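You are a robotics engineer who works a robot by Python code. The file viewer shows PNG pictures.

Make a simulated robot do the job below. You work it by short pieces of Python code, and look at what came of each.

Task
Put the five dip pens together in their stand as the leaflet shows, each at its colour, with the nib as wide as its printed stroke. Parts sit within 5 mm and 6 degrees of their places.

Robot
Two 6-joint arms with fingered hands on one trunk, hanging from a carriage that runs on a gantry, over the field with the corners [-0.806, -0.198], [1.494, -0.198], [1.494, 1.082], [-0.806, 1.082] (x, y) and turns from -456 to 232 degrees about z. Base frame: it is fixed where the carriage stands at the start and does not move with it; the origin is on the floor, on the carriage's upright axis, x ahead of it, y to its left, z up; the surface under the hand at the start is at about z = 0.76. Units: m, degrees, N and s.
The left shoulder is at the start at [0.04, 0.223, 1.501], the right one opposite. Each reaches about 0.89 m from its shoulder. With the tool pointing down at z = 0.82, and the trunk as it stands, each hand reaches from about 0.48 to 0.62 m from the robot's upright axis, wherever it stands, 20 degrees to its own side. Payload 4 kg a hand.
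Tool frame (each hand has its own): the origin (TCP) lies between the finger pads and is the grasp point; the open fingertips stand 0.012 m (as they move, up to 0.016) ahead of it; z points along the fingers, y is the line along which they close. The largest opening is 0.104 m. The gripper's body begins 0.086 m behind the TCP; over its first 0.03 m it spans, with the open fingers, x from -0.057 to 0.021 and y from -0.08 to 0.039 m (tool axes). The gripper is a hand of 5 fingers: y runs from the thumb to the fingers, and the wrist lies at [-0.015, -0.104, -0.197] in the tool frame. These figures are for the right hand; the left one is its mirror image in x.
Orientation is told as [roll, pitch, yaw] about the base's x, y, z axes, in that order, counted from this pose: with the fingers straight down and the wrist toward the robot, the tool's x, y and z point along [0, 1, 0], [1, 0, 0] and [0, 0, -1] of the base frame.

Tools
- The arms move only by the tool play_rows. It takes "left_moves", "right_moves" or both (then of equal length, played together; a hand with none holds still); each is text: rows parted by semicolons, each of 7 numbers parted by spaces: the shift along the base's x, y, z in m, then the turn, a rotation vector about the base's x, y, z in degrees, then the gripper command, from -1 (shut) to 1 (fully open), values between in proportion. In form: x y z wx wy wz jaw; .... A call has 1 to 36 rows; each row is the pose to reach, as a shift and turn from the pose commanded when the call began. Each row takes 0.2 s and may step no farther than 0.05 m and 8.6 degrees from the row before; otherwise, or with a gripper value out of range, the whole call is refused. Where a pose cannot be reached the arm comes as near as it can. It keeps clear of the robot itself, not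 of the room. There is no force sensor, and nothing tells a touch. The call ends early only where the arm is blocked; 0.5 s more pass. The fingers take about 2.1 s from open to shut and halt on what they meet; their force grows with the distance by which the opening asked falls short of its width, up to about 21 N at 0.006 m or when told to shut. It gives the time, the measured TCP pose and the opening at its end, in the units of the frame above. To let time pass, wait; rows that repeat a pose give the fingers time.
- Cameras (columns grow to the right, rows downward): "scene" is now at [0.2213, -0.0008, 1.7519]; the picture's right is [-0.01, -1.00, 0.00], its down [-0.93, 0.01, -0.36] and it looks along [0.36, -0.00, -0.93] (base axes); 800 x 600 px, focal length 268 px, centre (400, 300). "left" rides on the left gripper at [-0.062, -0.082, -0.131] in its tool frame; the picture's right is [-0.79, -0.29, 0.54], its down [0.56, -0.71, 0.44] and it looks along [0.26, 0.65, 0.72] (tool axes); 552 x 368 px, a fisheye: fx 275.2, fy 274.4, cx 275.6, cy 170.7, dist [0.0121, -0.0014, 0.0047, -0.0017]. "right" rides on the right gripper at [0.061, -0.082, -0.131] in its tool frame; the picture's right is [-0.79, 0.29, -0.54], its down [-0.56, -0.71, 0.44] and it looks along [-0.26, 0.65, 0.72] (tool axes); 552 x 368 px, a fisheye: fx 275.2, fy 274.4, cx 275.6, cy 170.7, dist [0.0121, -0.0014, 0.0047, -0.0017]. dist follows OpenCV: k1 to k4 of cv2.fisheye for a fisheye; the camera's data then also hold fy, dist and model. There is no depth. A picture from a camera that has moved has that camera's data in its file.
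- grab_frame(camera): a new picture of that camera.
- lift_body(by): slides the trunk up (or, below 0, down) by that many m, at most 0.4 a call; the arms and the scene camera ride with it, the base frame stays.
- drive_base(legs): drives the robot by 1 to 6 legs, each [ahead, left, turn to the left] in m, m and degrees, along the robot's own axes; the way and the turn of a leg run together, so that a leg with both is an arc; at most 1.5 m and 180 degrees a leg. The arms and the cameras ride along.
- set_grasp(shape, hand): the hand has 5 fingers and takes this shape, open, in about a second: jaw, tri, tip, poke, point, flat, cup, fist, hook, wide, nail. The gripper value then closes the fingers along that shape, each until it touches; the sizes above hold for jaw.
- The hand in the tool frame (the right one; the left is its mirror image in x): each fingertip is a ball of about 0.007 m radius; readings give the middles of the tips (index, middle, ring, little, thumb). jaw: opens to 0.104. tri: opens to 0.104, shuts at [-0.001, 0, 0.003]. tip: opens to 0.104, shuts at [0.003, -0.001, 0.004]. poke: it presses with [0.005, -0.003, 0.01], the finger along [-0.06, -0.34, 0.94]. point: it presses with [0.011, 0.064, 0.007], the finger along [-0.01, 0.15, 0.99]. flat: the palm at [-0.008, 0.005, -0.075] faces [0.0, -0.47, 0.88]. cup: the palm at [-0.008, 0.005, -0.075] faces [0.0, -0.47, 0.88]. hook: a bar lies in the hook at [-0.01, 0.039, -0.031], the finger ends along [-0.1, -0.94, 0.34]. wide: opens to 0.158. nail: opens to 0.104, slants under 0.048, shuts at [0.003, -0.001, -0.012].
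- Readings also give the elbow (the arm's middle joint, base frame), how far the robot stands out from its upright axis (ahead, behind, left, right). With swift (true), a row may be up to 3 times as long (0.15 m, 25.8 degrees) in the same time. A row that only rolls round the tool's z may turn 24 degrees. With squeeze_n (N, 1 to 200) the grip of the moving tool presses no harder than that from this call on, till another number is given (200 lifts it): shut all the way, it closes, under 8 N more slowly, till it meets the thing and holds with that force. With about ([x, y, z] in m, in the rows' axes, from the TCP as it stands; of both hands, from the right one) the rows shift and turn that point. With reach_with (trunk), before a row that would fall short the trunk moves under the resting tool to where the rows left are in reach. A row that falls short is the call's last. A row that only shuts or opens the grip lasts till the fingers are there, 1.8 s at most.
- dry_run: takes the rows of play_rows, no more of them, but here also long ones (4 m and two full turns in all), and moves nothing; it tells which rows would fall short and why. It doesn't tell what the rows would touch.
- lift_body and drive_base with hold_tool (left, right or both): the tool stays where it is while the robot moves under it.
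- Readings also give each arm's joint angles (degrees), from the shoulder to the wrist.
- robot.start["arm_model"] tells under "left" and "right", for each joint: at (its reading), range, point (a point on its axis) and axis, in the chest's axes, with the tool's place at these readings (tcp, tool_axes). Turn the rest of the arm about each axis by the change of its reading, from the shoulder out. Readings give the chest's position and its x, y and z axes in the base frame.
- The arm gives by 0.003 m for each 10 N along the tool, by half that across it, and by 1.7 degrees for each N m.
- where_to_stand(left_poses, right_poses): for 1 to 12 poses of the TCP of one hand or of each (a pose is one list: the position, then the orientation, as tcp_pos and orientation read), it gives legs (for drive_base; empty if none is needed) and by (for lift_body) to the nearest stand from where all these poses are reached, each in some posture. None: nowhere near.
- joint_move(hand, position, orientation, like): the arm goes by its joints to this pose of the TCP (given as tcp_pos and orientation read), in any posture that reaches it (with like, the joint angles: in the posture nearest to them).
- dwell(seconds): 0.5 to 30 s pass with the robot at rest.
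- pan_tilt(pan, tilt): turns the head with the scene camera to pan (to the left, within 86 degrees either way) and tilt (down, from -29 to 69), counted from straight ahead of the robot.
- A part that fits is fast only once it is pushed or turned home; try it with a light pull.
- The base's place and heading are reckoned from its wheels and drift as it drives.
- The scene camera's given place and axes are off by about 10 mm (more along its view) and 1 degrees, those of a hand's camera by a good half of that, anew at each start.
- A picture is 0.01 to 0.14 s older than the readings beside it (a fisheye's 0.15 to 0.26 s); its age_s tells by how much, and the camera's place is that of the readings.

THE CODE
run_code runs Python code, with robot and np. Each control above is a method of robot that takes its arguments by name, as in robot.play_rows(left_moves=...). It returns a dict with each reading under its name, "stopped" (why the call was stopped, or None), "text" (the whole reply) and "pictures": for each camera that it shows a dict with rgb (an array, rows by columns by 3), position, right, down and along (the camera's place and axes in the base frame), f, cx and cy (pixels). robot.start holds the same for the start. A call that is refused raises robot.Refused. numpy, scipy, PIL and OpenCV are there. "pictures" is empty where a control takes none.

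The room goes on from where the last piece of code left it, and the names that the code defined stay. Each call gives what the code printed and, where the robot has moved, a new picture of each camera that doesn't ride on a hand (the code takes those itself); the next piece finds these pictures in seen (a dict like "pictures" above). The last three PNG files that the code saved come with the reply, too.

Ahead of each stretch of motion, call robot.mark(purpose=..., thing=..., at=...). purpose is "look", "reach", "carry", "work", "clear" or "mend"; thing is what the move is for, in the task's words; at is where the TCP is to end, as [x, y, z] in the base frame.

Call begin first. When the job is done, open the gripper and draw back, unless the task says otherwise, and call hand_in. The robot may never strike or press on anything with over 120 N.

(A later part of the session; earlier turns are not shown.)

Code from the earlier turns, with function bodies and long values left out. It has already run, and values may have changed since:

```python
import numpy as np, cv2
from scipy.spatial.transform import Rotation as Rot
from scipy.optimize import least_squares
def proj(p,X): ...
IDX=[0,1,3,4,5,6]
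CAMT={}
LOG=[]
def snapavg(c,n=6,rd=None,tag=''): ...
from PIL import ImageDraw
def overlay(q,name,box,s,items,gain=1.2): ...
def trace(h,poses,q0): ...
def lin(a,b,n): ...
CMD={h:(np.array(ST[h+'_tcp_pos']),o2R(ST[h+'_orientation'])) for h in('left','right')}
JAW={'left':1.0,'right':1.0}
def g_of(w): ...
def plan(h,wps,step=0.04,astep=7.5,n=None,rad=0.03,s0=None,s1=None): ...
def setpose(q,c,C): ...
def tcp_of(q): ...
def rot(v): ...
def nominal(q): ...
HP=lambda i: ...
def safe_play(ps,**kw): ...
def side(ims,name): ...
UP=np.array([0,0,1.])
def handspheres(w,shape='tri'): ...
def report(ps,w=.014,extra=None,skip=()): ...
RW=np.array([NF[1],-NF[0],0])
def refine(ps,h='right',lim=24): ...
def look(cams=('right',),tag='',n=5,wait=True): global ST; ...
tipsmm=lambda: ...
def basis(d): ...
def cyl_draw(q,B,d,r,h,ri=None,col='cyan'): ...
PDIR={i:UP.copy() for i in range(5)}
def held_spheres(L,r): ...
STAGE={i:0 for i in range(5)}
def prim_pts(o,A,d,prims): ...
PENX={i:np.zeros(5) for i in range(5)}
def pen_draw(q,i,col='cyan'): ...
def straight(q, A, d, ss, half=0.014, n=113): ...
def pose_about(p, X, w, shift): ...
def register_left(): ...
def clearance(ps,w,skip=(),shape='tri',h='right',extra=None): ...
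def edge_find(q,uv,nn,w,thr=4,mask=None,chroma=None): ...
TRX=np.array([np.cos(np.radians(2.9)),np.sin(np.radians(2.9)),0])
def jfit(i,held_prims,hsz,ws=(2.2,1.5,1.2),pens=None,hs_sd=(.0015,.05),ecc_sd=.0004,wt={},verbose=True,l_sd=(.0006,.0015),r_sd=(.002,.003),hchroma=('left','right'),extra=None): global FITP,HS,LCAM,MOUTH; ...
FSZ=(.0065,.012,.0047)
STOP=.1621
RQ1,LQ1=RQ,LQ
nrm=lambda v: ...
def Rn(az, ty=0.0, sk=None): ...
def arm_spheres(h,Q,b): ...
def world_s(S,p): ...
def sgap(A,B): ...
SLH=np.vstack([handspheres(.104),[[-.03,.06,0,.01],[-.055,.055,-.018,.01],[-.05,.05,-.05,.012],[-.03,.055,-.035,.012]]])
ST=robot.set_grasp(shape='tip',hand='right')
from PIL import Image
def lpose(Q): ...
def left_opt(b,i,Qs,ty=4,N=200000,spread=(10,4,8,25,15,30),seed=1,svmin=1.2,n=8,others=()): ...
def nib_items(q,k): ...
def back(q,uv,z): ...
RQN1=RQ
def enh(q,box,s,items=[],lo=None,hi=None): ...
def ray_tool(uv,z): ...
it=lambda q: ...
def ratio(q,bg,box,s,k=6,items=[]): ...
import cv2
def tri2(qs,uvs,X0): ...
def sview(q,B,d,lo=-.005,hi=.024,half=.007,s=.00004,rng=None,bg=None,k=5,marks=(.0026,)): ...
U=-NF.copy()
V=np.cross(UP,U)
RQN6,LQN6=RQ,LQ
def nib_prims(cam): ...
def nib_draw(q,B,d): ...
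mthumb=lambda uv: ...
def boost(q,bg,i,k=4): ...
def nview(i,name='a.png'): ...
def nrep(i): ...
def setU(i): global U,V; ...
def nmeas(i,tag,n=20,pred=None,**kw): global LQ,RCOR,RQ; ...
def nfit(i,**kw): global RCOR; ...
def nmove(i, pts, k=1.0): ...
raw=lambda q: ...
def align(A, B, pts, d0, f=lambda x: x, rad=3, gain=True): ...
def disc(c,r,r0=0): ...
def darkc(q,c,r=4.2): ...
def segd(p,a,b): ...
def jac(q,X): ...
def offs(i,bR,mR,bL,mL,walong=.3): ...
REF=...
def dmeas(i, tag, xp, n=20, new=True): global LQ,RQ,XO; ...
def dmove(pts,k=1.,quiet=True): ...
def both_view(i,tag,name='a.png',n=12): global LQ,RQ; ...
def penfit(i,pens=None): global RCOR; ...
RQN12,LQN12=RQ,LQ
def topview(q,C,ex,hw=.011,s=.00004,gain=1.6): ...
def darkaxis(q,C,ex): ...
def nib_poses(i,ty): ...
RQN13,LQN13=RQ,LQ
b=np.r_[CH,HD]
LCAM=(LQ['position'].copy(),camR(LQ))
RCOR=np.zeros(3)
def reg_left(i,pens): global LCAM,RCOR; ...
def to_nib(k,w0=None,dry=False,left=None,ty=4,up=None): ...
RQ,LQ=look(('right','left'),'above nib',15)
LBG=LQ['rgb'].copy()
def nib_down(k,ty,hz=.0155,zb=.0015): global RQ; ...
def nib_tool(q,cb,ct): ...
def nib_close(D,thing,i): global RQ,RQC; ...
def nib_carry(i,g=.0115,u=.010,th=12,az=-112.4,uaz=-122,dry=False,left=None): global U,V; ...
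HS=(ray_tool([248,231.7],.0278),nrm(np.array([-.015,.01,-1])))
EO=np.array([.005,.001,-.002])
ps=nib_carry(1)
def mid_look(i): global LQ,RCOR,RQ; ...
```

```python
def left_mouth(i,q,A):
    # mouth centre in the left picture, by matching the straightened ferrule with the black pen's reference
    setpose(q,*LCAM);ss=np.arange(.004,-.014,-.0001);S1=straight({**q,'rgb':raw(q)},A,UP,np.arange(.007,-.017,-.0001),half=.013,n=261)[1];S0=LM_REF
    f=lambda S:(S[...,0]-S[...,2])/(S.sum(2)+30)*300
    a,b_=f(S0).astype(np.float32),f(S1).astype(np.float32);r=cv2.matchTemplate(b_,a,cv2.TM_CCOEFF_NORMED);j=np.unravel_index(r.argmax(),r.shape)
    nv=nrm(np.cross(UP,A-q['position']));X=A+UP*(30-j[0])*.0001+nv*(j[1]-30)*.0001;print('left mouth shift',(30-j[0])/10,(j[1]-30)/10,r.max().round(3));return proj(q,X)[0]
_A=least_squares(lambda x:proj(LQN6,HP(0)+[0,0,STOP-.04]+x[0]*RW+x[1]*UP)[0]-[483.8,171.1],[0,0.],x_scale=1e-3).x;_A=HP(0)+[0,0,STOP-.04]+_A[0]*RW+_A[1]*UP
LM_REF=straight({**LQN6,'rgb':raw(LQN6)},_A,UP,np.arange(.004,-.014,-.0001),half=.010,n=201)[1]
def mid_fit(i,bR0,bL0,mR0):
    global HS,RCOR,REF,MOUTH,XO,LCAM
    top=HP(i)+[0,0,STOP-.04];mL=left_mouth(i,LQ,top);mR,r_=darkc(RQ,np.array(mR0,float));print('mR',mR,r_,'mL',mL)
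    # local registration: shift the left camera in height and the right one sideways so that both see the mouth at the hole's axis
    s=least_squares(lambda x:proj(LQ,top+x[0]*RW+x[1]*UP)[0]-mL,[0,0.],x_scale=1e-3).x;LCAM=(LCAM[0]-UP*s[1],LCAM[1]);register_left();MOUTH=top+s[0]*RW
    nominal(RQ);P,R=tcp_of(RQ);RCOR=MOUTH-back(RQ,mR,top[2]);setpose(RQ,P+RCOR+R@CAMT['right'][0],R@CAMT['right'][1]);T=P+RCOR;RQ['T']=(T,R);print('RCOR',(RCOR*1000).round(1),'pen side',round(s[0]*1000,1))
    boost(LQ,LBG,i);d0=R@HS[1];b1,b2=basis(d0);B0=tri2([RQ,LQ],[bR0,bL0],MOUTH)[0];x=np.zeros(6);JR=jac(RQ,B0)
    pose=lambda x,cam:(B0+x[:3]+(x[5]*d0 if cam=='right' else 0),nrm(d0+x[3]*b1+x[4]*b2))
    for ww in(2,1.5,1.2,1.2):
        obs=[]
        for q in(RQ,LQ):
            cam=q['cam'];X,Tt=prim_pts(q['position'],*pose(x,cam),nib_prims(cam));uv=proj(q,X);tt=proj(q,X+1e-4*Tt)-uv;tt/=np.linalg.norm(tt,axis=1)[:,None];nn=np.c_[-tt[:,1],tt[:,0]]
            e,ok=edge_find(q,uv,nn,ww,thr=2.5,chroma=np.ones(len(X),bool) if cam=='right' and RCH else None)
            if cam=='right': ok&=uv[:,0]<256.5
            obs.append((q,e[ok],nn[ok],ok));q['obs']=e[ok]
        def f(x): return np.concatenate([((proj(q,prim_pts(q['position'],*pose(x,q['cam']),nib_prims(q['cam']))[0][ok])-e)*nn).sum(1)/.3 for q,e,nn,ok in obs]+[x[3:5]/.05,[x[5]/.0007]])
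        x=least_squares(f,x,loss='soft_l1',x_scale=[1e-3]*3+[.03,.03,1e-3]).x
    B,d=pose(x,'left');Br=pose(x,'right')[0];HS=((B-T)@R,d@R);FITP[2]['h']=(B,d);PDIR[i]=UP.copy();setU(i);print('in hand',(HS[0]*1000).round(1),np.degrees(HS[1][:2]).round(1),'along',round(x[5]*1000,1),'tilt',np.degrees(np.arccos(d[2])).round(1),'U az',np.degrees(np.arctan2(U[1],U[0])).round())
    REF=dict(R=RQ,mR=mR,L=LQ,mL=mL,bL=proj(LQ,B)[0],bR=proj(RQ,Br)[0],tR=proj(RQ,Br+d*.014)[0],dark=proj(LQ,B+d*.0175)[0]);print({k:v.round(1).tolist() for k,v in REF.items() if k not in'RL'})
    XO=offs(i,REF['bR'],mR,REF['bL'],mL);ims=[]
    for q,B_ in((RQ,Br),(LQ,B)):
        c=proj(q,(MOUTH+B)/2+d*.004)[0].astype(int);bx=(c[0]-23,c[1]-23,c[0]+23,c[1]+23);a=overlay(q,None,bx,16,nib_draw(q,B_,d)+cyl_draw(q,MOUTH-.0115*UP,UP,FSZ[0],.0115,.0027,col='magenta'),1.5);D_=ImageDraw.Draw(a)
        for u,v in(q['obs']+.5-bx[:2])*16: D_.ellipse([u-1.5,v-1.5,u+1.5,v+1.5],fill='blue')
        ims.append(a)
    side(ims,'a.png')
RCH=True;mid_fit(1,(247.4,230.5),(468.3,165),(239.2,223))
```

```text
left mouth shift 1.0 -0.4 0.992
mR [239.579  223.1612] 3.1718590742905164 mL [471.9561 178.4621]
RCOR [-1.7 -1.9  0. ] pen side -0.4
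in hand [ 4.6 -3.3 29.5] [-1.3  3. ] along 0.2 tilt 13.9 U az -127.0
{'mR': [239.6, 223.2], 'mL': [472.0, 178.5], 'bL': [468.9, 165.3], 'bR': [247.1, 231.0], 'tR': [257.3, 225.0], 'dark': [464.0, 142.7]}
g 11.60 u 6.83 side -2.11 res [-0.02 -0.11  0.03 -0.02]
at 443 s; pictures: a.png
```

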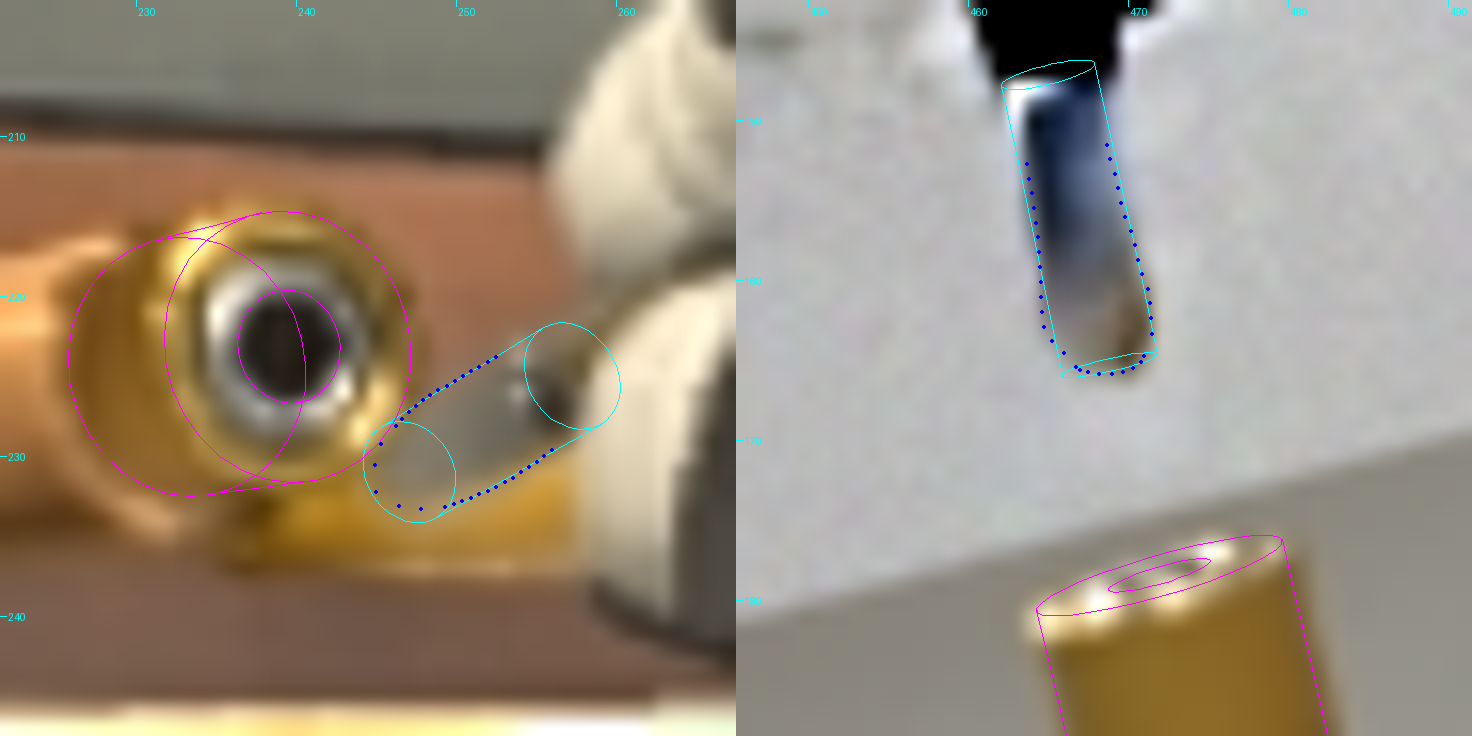

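```python
xp=dmove([(8.5,6.6),(5.2,5.4),(3.6,4.1),(3,3.4)],k=.9);dmeas(1,'nib low 1',xp)
```

```text
lag [ 2.3 -1.6 -1.4]
mR [248.28 228.52] bL [469.58 176.39] pen shift L [ 0.1  -0.04] err [1. 5. 6.]
g 2.27 u 2.06 side 1.10 res [ 0.04  0.27 -0.07  0.06]
at 444 s; pictures: scene, a.png
```

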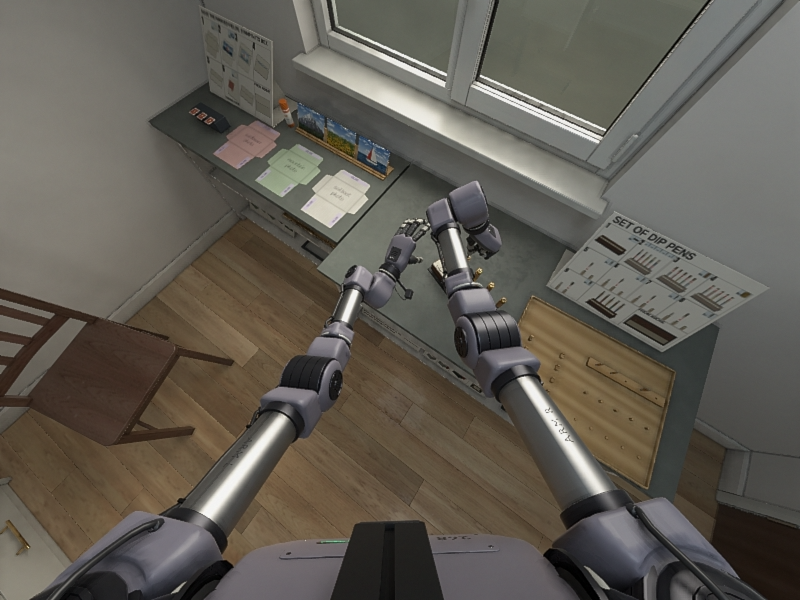

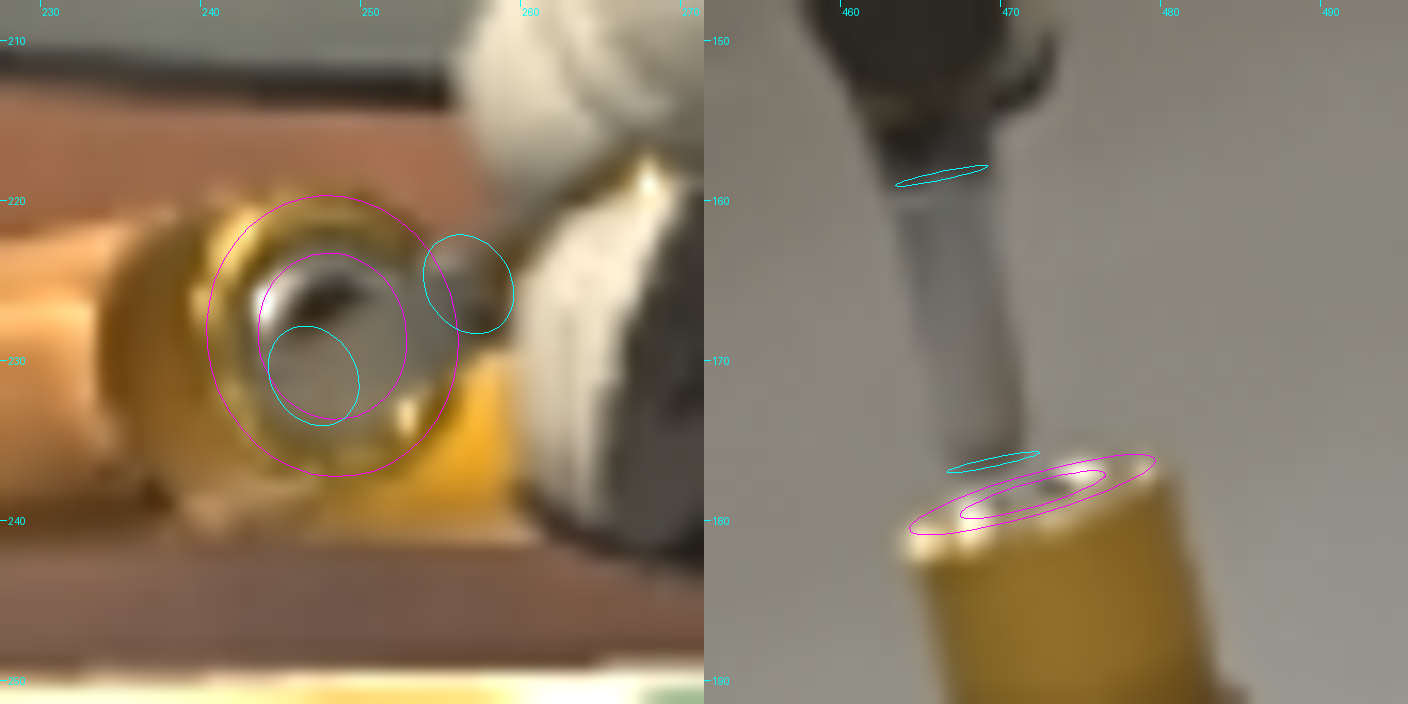

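```python
xp=dmove([(1.6,1.5)],k=1.);dmeas(1,'nib low 1',xp);print(tipsmm())
```

```text
lag [-2.1  0.9 -2.1]
mR [247.86 228.39] bL [471.99 178.3 ] pen shift L [-0.03 -0.05] err [1.5 6.2 8.2]
g 0.26 u 1.45 side -0.40 res [ 0.05  0.34 -0.09  0.08]
[[6.6, 2.9, 3.7], [-9.5, -1.2, -57.4], [-1.3, -7.9, 3.4]]
at 445 s; pictures: scene, a.png
```

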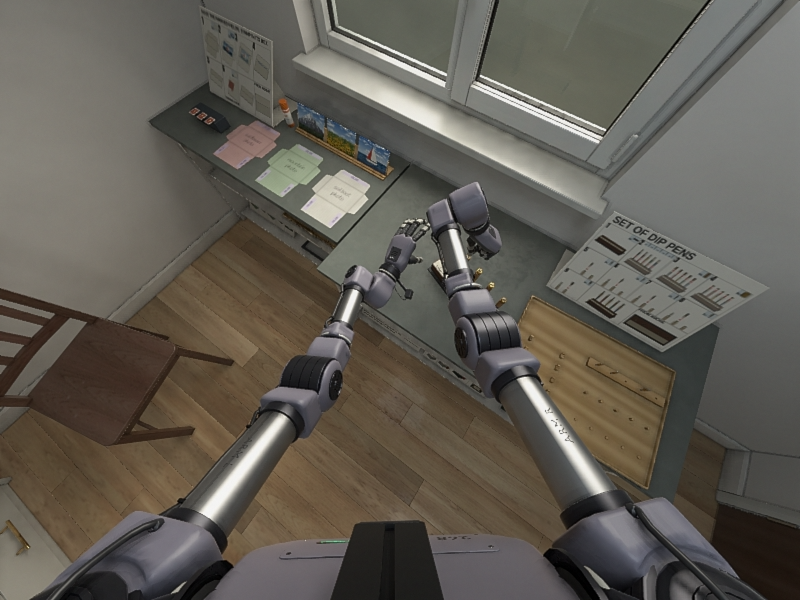

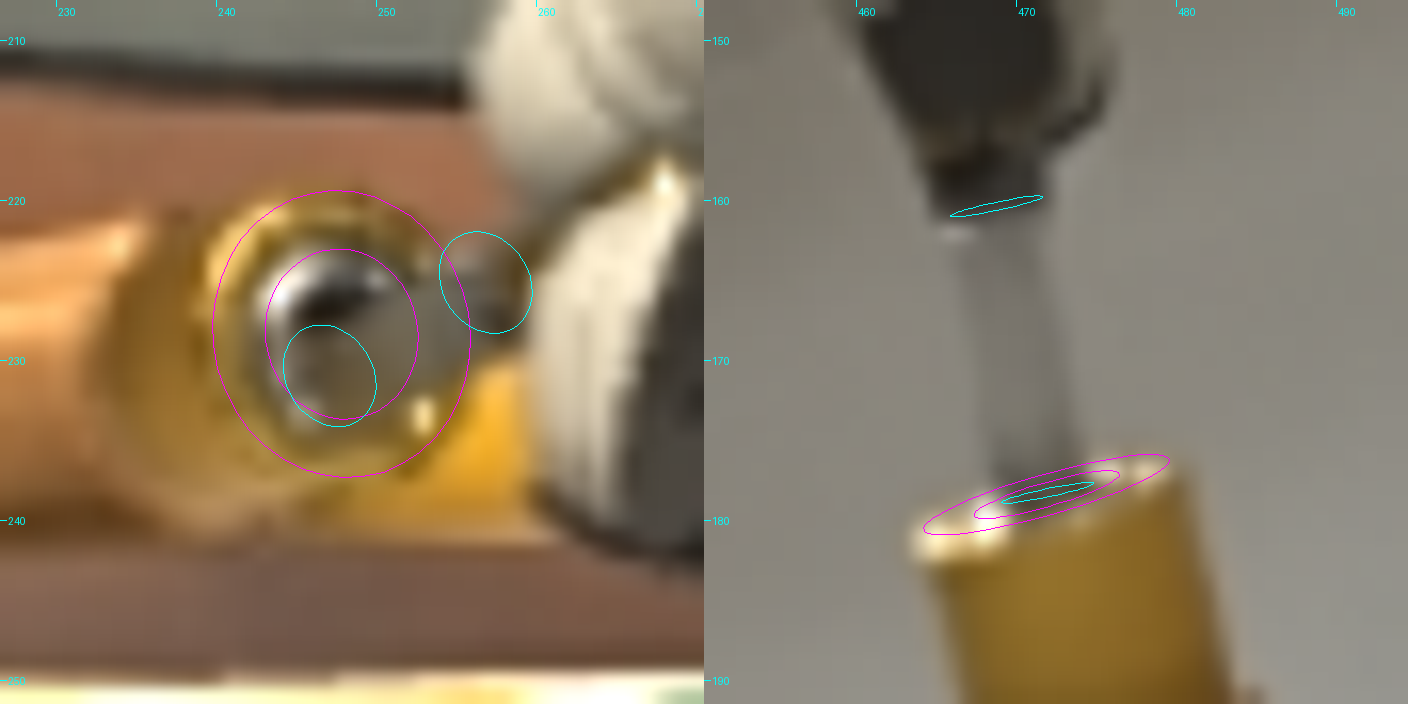

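```python
robot.mark(purpose="work",thing="3 mm nib",at=list(np.array(ST['right_tcp_pos'])-[0,0,.011]))
xp=dmove([(.4,.5),(.2,-.2),(-.6,-.6),(-1.5,-.8),(-2.4,-.8)],k=.4);dmeas(1,'nib hook 1',xp*[0,0,1]);print(tipsmm())
```

```text
lag [ 0.2 -1.6  1.3]
mR [248.95 230.73] bL [472.83 181.61] pen shift L [-0.29 -0.28] err [ 3.9  6.2 10.7]
g -2.83 u -0.13 side -0.21 res [ 0.01  0.09 -0.02  0.02]
[[6.6, 2.9, 3.7], [-9.5, -1.2, -57.4], [-1.3, -7.9, 3.4]]
at 447 s; pictures: scene, a.png
```

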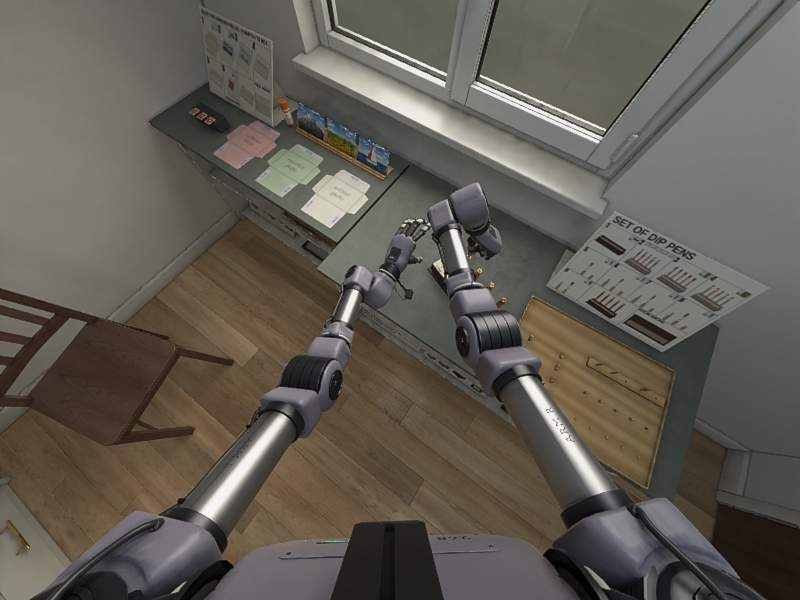

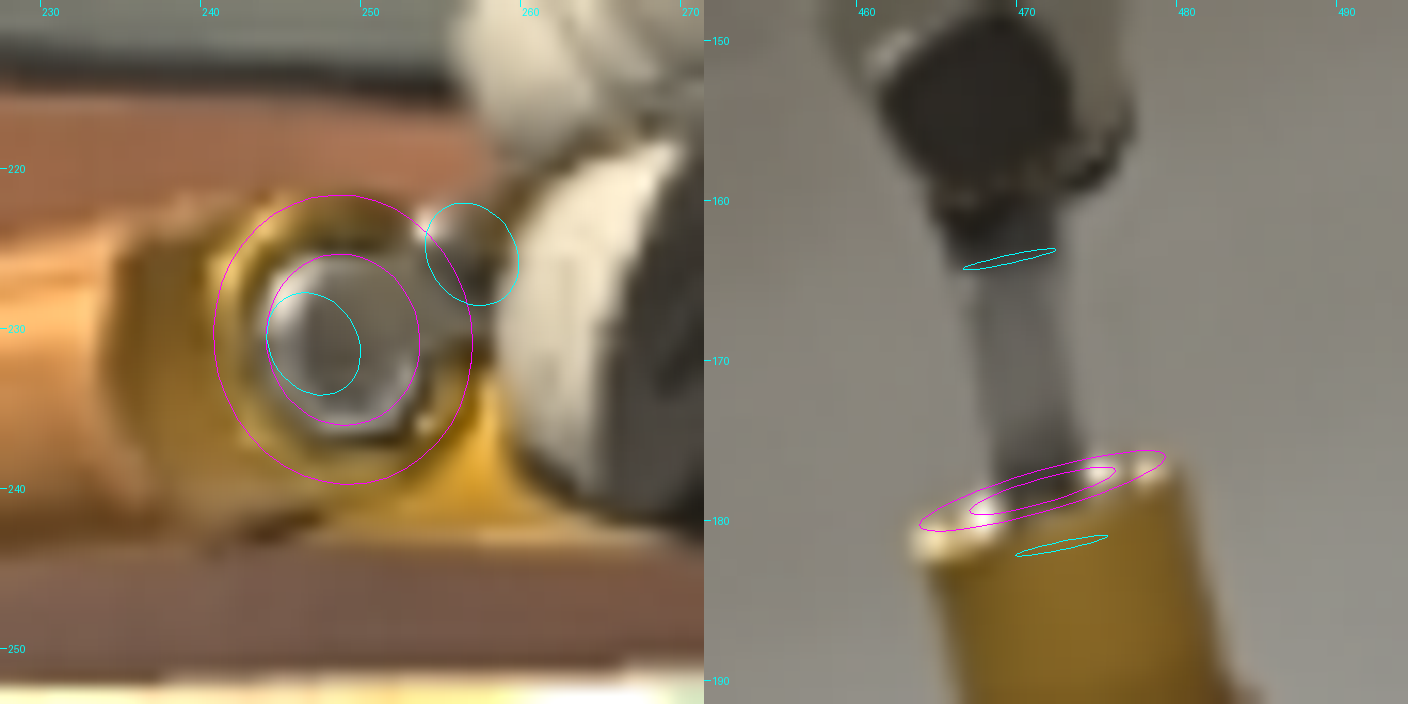

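```python
def nib_straighten(i,k=.93,dz=.0075,dyaw=0.,back_=.0008):
    P,R=RQ['T'];d=R@HS[1];w=np.cross(d,UP);w=nrm(w)*np.arcsin(np.linalg.norm(w))*k;p0=CMD['right'];sh=-U*back_+(HP(i)-MOUTH)*[.5,.5,0];e0=np.array(ST['right_tcp_pos'])-p0[0]
    ww=lambda a:Rot.from_matrix(rot(UP*np.radians(dyaw)*a)@rot(w*a)).as_rotvec()
    ps=[pose_about(p0,MOUTH,ww(a),sh*a+[0,0,-z*dz]) for a,z in((.25,.1),(.6,.27),(.9,.5),(1,.78),(1,1))];print(trace('right',ps,ST['right_joint angles'])[-1].round(1),clearance(ps,.004,skip=(i,),shape='tip').min())
    safe_play(ps,quiet=True);print('lag',((np.array(ST['right_tcp_pos'])-CMD['right'][0]-e0)*1000).round(1),tipsmm(),ST['right_tcp_pos'],ST['right_orientation'])
    both_view(i,'nib down %d'%i)
nib_straighten(1)
```

```text
[ 46.3 -12.8  35.  -46.8 -90.6 100.9   0.   10.2   5.4  -1. ] 37.0
lag [-0.1  1.4  0.9] [[6.6, 2.9, 3.7], [-9.5, -1.2, -57.4], [-0.7, -8.7, 1.6]] [0.5101, -0.2075, 0.9495] [-1.1, -2.1, -142.2]
at 449 s; pictures: scene, a.png
```

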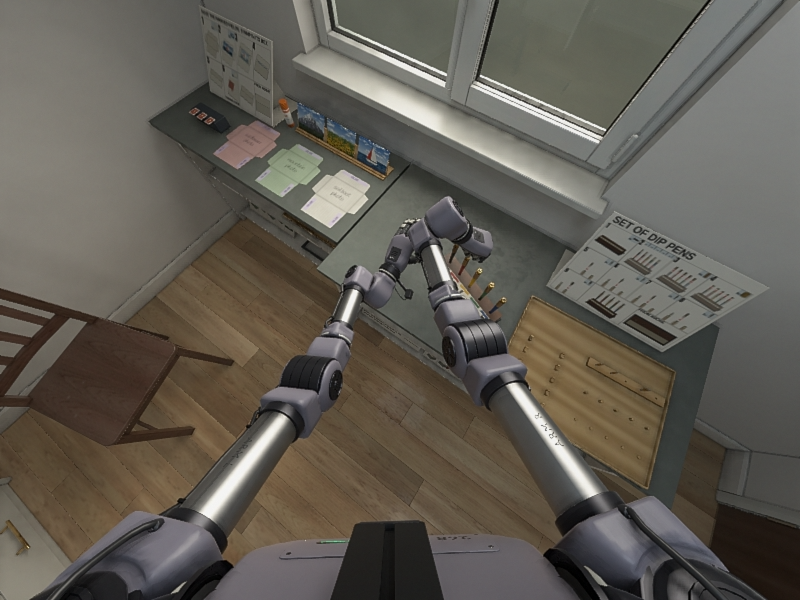

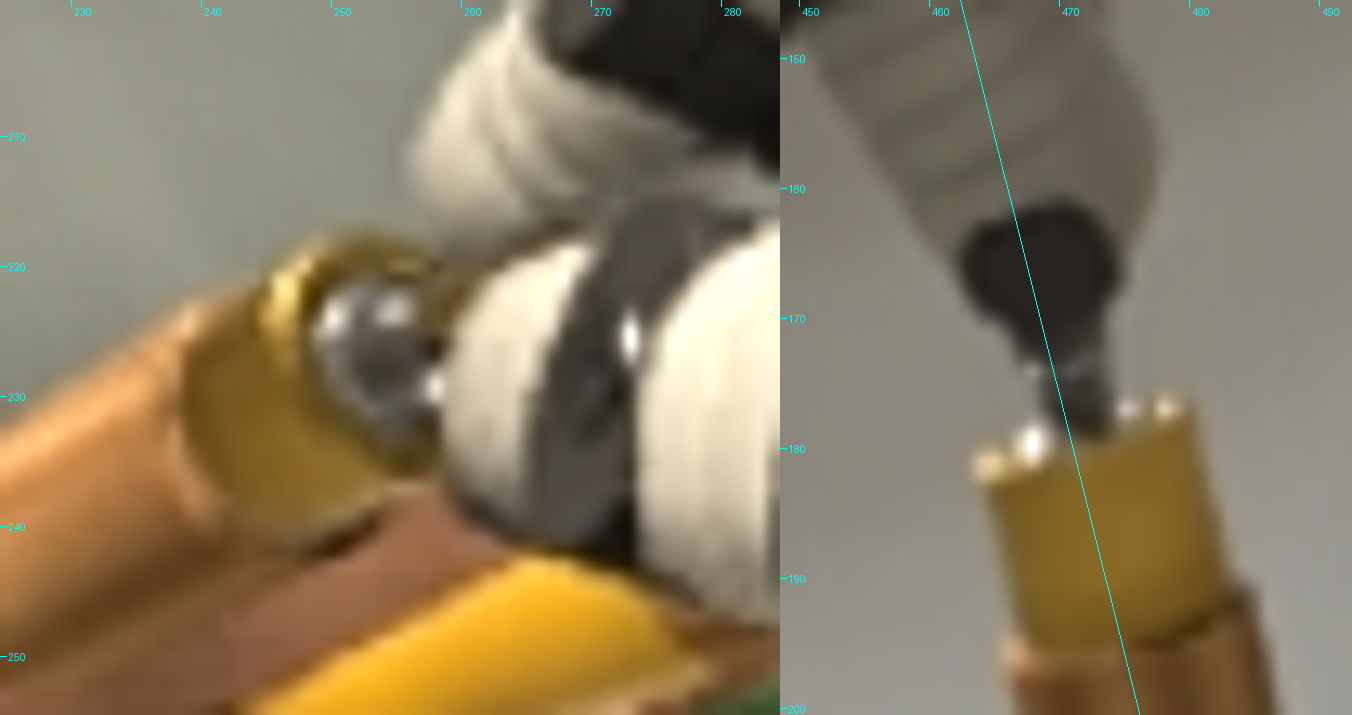

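```python
def nib_press(i,dz=.005,pull=.0095):
    global LQ1
    p0=CMD['right'];e0=np.array(ST['right_tcp_pos'])-p0[0]
    safe_play([(p0[0]+[0,.0005,-z*dz],p0[1]) for z in(.35,.7,1,1)],quiet=True);print('pressed, lag',((np.array(ST['right_tcp_pos'])-CMD['right'][0]-e0)*1000).round(1),ST['right_tcp_pos'])
    LQ1=snapavg('left',4,ST,'nib pressed');P0,Rc=CMD['right']
    safe_play([(P0+[0,-.0003,.005],Rc),(P0+[0,-.0005,pull],Rc)],quiet=True);print(tipsmm(),ST['right_tcp_pos'])
    both_view(i,'nib pulled %d'%i,'b.png',n=8);c=proj(LQ,HP(i)+[0,0,STOP-.04])[0].astype(int)
    side([overlay(q,None,(c[0]-22,c[1]-28,c[0]+22,c[1]+27),12,[(proj(LQ,HP(i)+[0,0,STOP-.04]+np.outer([-.012,.012],RW)),'cyan')],1.5) for q in(LQ1,LQ)],'a.png')
nib_press(1)
```

```text
pressed, lag [ 1.  -2.7  3. ] [0.5108, -0.2094, 0.9471]
[[6.6, 2.9, 3.7], [-9.5, -1.2, -57.4], [-0.7, -8.7, 1.6]] [0.5099, -0.2077, 0.9539]
at 451 s; pictures: scene, b.png, a.png
```

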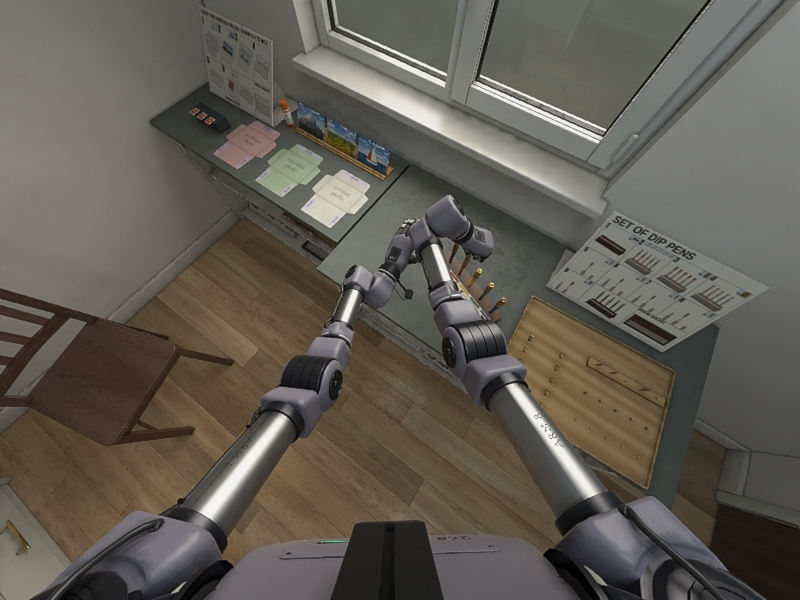

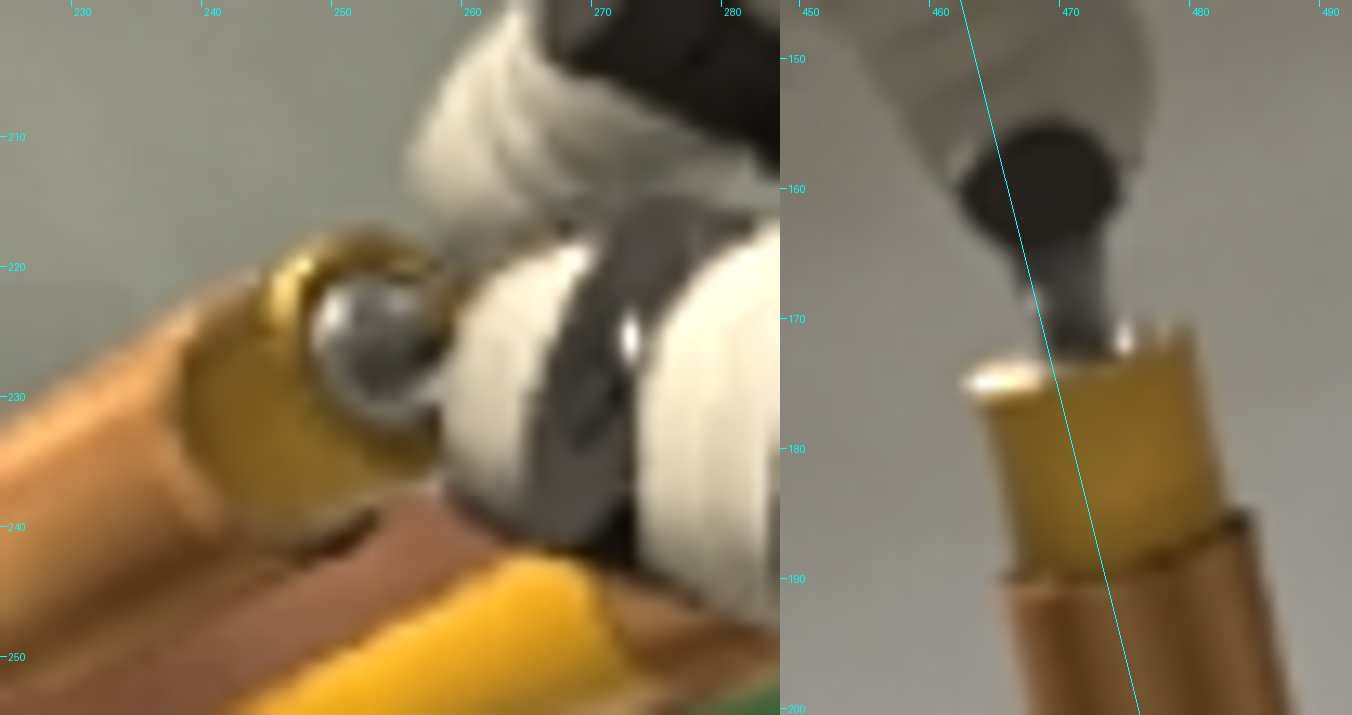

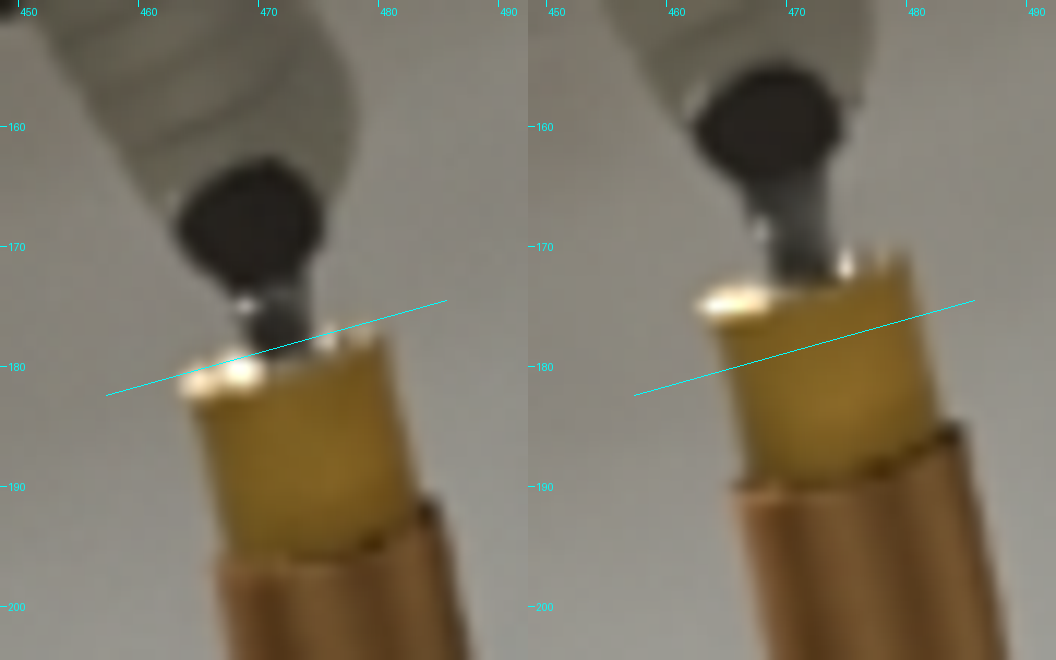

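```python
def nib_release(i,thing,dz=.005):
    P0,Rc=CMD['right'];P1=P0+[.0003,.0008,-dz]
    robot.mark(purpose="clear",thing=thing,at=list(P1+[0,0,.04]))
    safe_play([(P1,Rc),(P1,Rc)],rj=[-1,g_of(.018)],quiet=True);print(tipsmm());STAGE[i]=3
    both_view(i,'nib released %d'%i,'b.png',n=20);nominal(RQ);print(proj(RQ,HP(i-1)+[0,0,.142]))
nib_release(1,"3 mm nib");RQN15=RQ
c2=proj(RQ,HP(0)+[0,0,.142])[0].astype(int)
side([overlay(RQ,None,(245,200,295,240),14,[],1.5),overlay(RQ,None,(c2[0]-25,c2[1]-20,c2[0]+25,c2[1]+20),14,[],1.5)],'a.png')
```

```text
[[7.3, 15.6, 4.2], [-10.3, -3.2, -48.0], [0.5, -18.7, 2.8]]
[[188.2278 205.8689]]
at 453 s; pictures: scene, b.png, a.png
```

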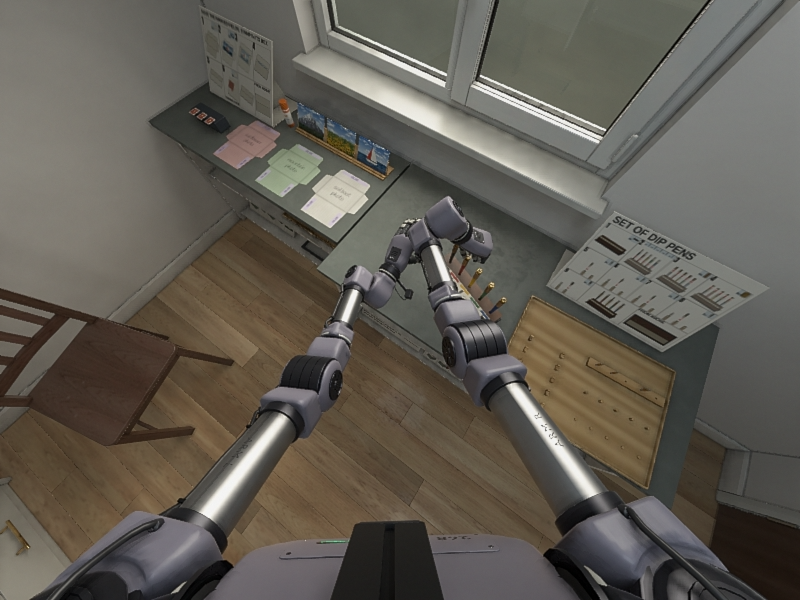

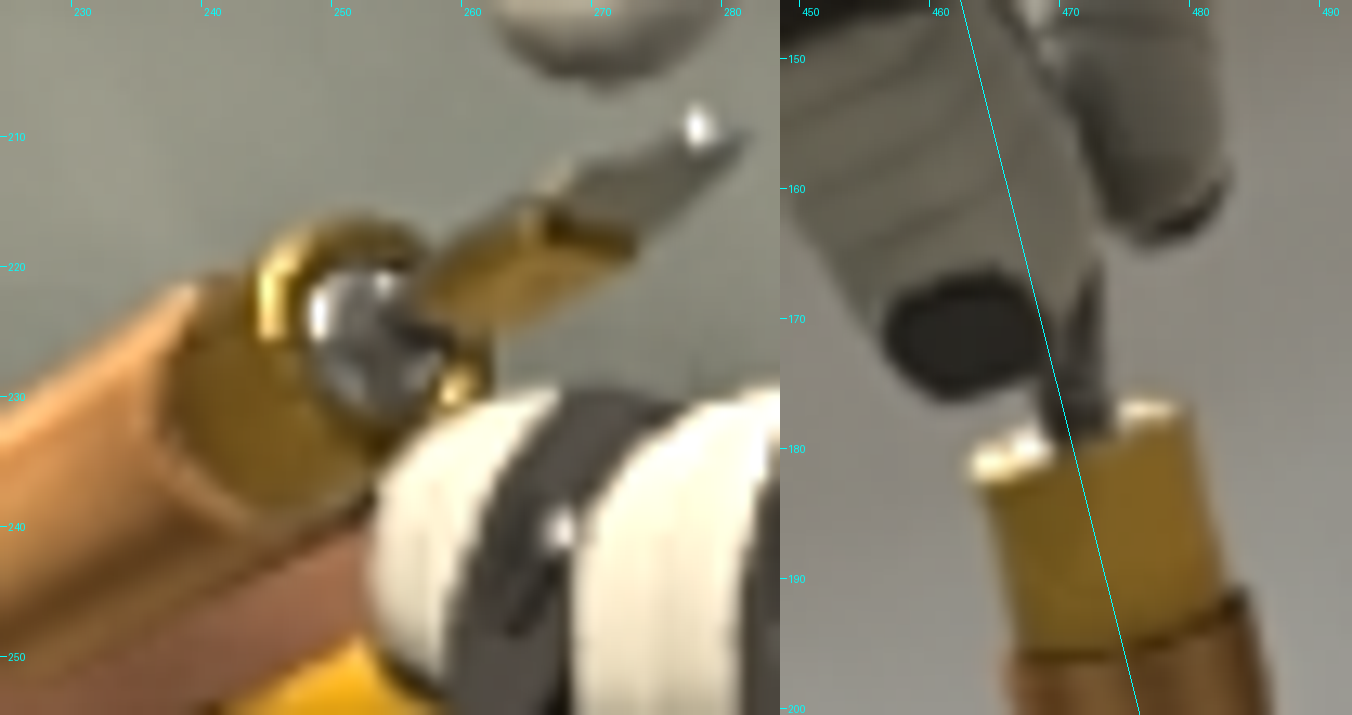

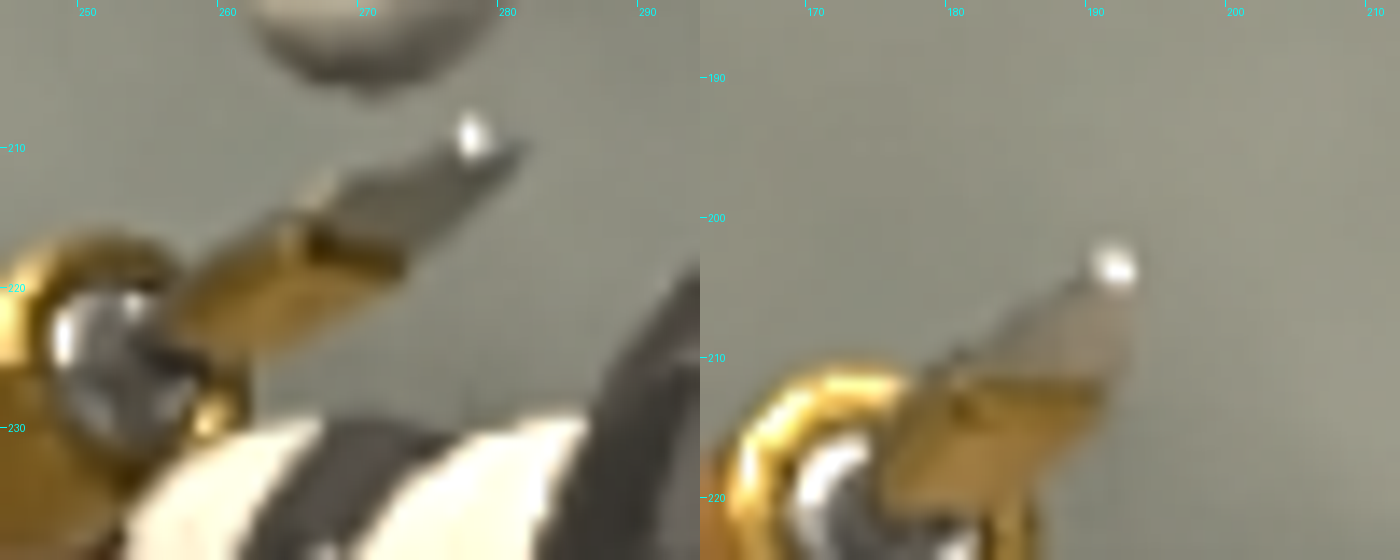

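```python
def yawview(q,uvs,names=None,z=.929+.0195):
    ims=[]
    for uv in uvs:
        a=topview(q,back(q,np.array(uv,float),z),RW,hw=.009,s=.00003)[0];D_=ImageDraw.Draw(a);ims.append(a)
    return ims
side(yawview(RQ,[(269.5,217.7),(186.5,212.5)]),'a.png')
darkaxis(RQ,back(RQ,np.array([269.5,217.7]),.9485),RW);darkaxis(RQ,back(RQ,np.array([186.5,212.5]),.9485),RW)
```

```text
[np.float64(-3.2), np.float64(-9.2), np.float64(-8.8)]
[np.float64(13.0), np.float64(12.3), np.float64(8.7)]
at 453 s; pictures: a.png
```

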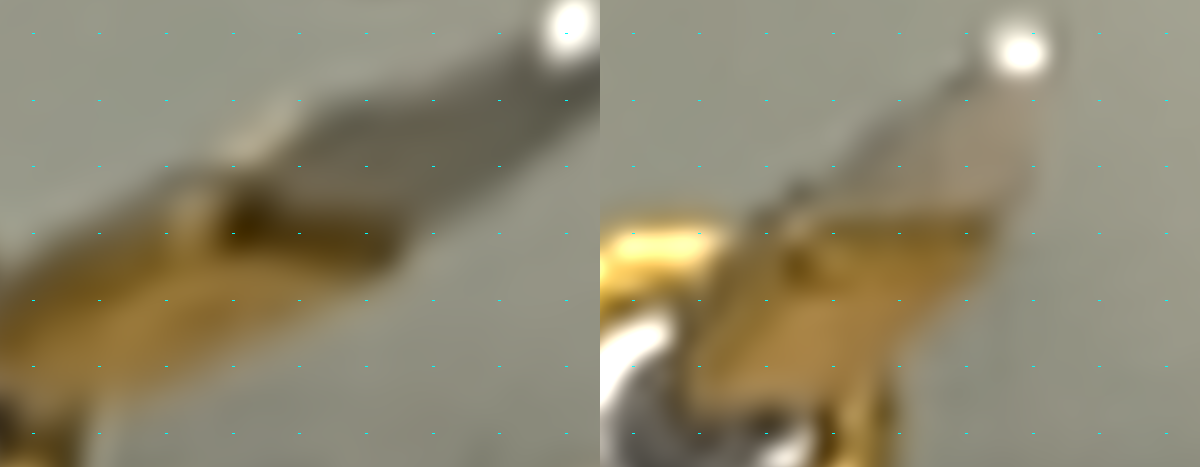

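```python
def nibstrip(q,C,ex,tag='',lo=.0,hi=.036,half=.007,s=.00005):
    # C: point on the nib's axis at socket level
    t,S_=straight({**q,'rgb':raw(q)},C,UP,np.arange(hi,lo,-s*1.0),half=half,n=int(2*half/s)+1);v=q['position']-C;dl=np.degrees(np.arctan2(np.cross(ex,v)[2],ex@v));el=np.degrees(np.arcsin(nrm(v-[0,0,.014])[2]))
    a=Image.fromarray(np.clip(S_*1.7,0,255).astype(np.uint8));D_=ImageDraw.Draw(a);D_.text((2,2),'%s d%.1f el%.0f'%(tag,dl,el),fill='cyan')
    for z in np.arange(.005,hi,.005):
        for r in np.arange(-.006,.0061,.001): x=(half+r)/s;y=(hi-z)/s;D_.line([x,y-1-2*(abs(r)<1e-6),x,y+1],fill='cyan')
    return a
RQR4=[q for q in LOG if q.get('tag')=='at nib'][-1];nominal(RQR4)
side([nibstrip(RQN1,back(RQN1,np.array([257.3,222.7]),.776)-[0,0,.001],TRX,'rack 1mm'),nibstrip(RQN12,back(RQN12,np.array([251.6,225.6]),.929),RW,'black'),nibstrip(RQR4,back(RQR4,np.array([254.2,225.5]),.776)-[0,0,.001],TRX,'rack 3mm'),nibstrip(RQN15,back(RQN15,np.array([253.6,226]),.929),RW,'red'),nibstrip(RQN15,back(RQN15,np.array([174.3,221]),.929),RW,'black'),nibstrip(RQN13,back(RQN13,np.array([206,246]),.929),RW,'black')],'a.png')
```

```text
at 453 s; pictures: a.png
```

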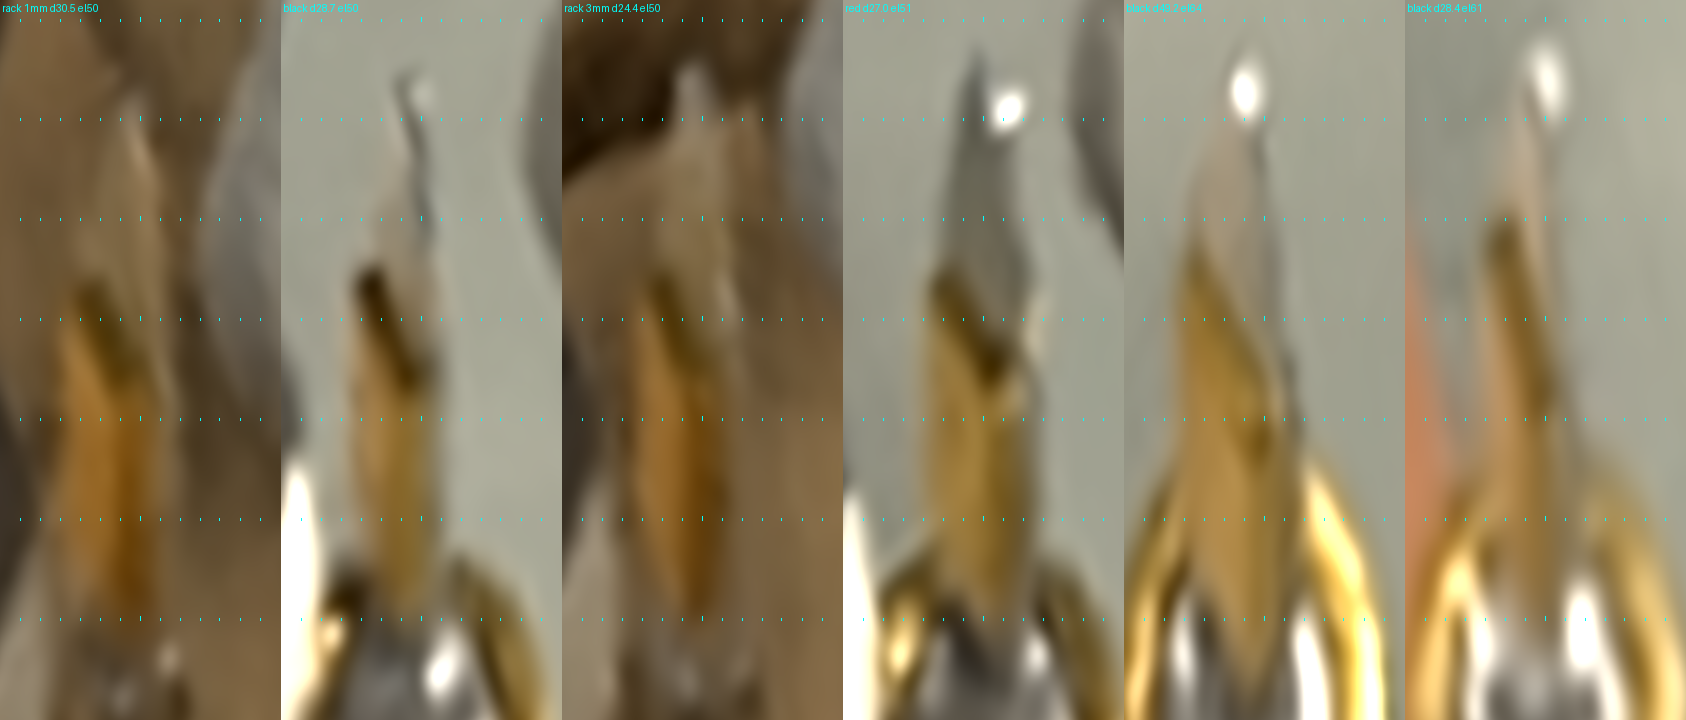

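```python
def goldw(q,C,ex,z=(.0115,.016),W=.006,T=.0019,quiet=False):
    t,S_=straight({**q,'rgb':raw(q)},C,UP,np.arange(*z,.0002),half=.009,n=361);S_=S_.mean(0);g=(S_[:,0]+S_[:,1]*.5-1.5*S_[:,2])/(S_.sum(1)+20);j=120+np.argmax(g[120:220]);out=[]
    for sg in(-1,1):
        seg=g[j::sg][:130];dg=-np.gradient(seg);m=np.argmax(dg[:110]);lo_,hi_=max(0,m-18),min(len(seg)-1,m+18);w_=np.clip(dg[lo_:hi_]-dg[m]*.3,0,None);out.append(t[j]+sg*(np.arange(lo_,hi_)@w_/w_.sum())*5e-5)
    w=out[1]-out[0];v=q['position']-C;dl=np.arctan2(np.cross(ex,v)[2],ex@v);a=np.arcsin(min(1,w/np.hypot(W,T)))-np.arctan2(T,W)
    if not quiet: print('w %.2f delta %.1f psi %.1f'%(w*1000,np.degrees(dl),np.degrees(dl-a)))
    return w,dl
for q,uv,z,ex in((RQN1,(257.3,222.7),.775,TRX),(RQR4,(254.2,225.5),.775,TRX),(RQN12,(251.6,225.6),.929,RW),(RQN15,(174.3,221),.929,RW),(RQN13,(206,246),.929,RW),(RQN15,(253.6,226),.929,RW)): goldw(q,back(q,np.array(uv,float),z),ex)
```

```text
w 2.01 delta 30.5 psi 29.4
w 5.09 delta 24.4 psi -11.9
w 3.53 delta 28.7 psi 12.1
w 4.68 delta 49.2 psi 18.8
w 1.78 delta 28.4 psi 29.5
w 4.46 delta 27.0 psi -0.5
at 453 s; pictures: none, as the robot has not moved
```

```python
def goldprof(q,C,z=(.0115,.016)):
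    t,S_=straight({**q,'rgb':raw(q)},C,UP,np.arange(*z,.0002),half=.008,n=321);S_=S_.mean(0);return t,S_
def plotprofs(items,name='a.png'):
    ims=[]
    for q,uv,z,ex,tag in items:
        C=back(q,np.array(uv,float),z);t,S_=goldprof(q,C);v=q['position']-C;dl=np.degrees(np.arctan2(np.cross(ex,v)[2],ex@v));a=Image.new('RGB',(540,330),'white');D_=ImageDraw.Draw(a);X=(t+.008)/.016*540
        for r in range(-8,9): D_.line([(r+8)/16*540,0,(r+8)/16*540,330],fill=(225,225,225));D_.text(((r+8)/16*540+1,318),str(r),fill='black')
        for c,col in enumerate(('red','green','blue')): D_.line(list(zip(X,320-S_[:,c]*2)),fill=col)
        g=(S_[:,0]+S_[:,1]*.5-1.5*S_[:,2])/(S_.sum(1)+20);D_.line(list(zip(X,300-g*500)),fill='black',width=2)
        j=100+np.argmax(g[100:200]);e=[]
        for sg in(-1,1):
            seg=g[j::sg][:100];base=np.median(seg[80:100]) if len(seg)>85 else seg[-1];hm=(np.percentile(seg[:25],50)+base)/2;m=np.argmax(seg<hm);e.append(t[j]+sg*m*5e-5)
        D_.text((3,3),'%s delta %.1f  w %.2f'%(tag,dl,(e[1]-e[0])*1000),fill='black');ims.append(a)
    o=Image.new('RGB',(540*3,330*((len(ims)+2)//3)))
    for k,a in enumerate(ims): o.paste(a,(540*(k%3),330*(k//3)))
    o.save(name)
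plotprofs([(RQN1,(257.3,222.7),.775,TRX,'rack1'),(RQR4,(254.2,225.5),.775,TRX,'rack3'),(RQN15,(253.6,226),.929,RW,'red'),(RQN12,(251.6,225.6),.929,RW,'black'),(RQN15,(174.3,221),.929,RW,'black'),(RQN13,(206,246),.929,RW,'black')])
```

```text
at 453 s; pictures: a.png
```

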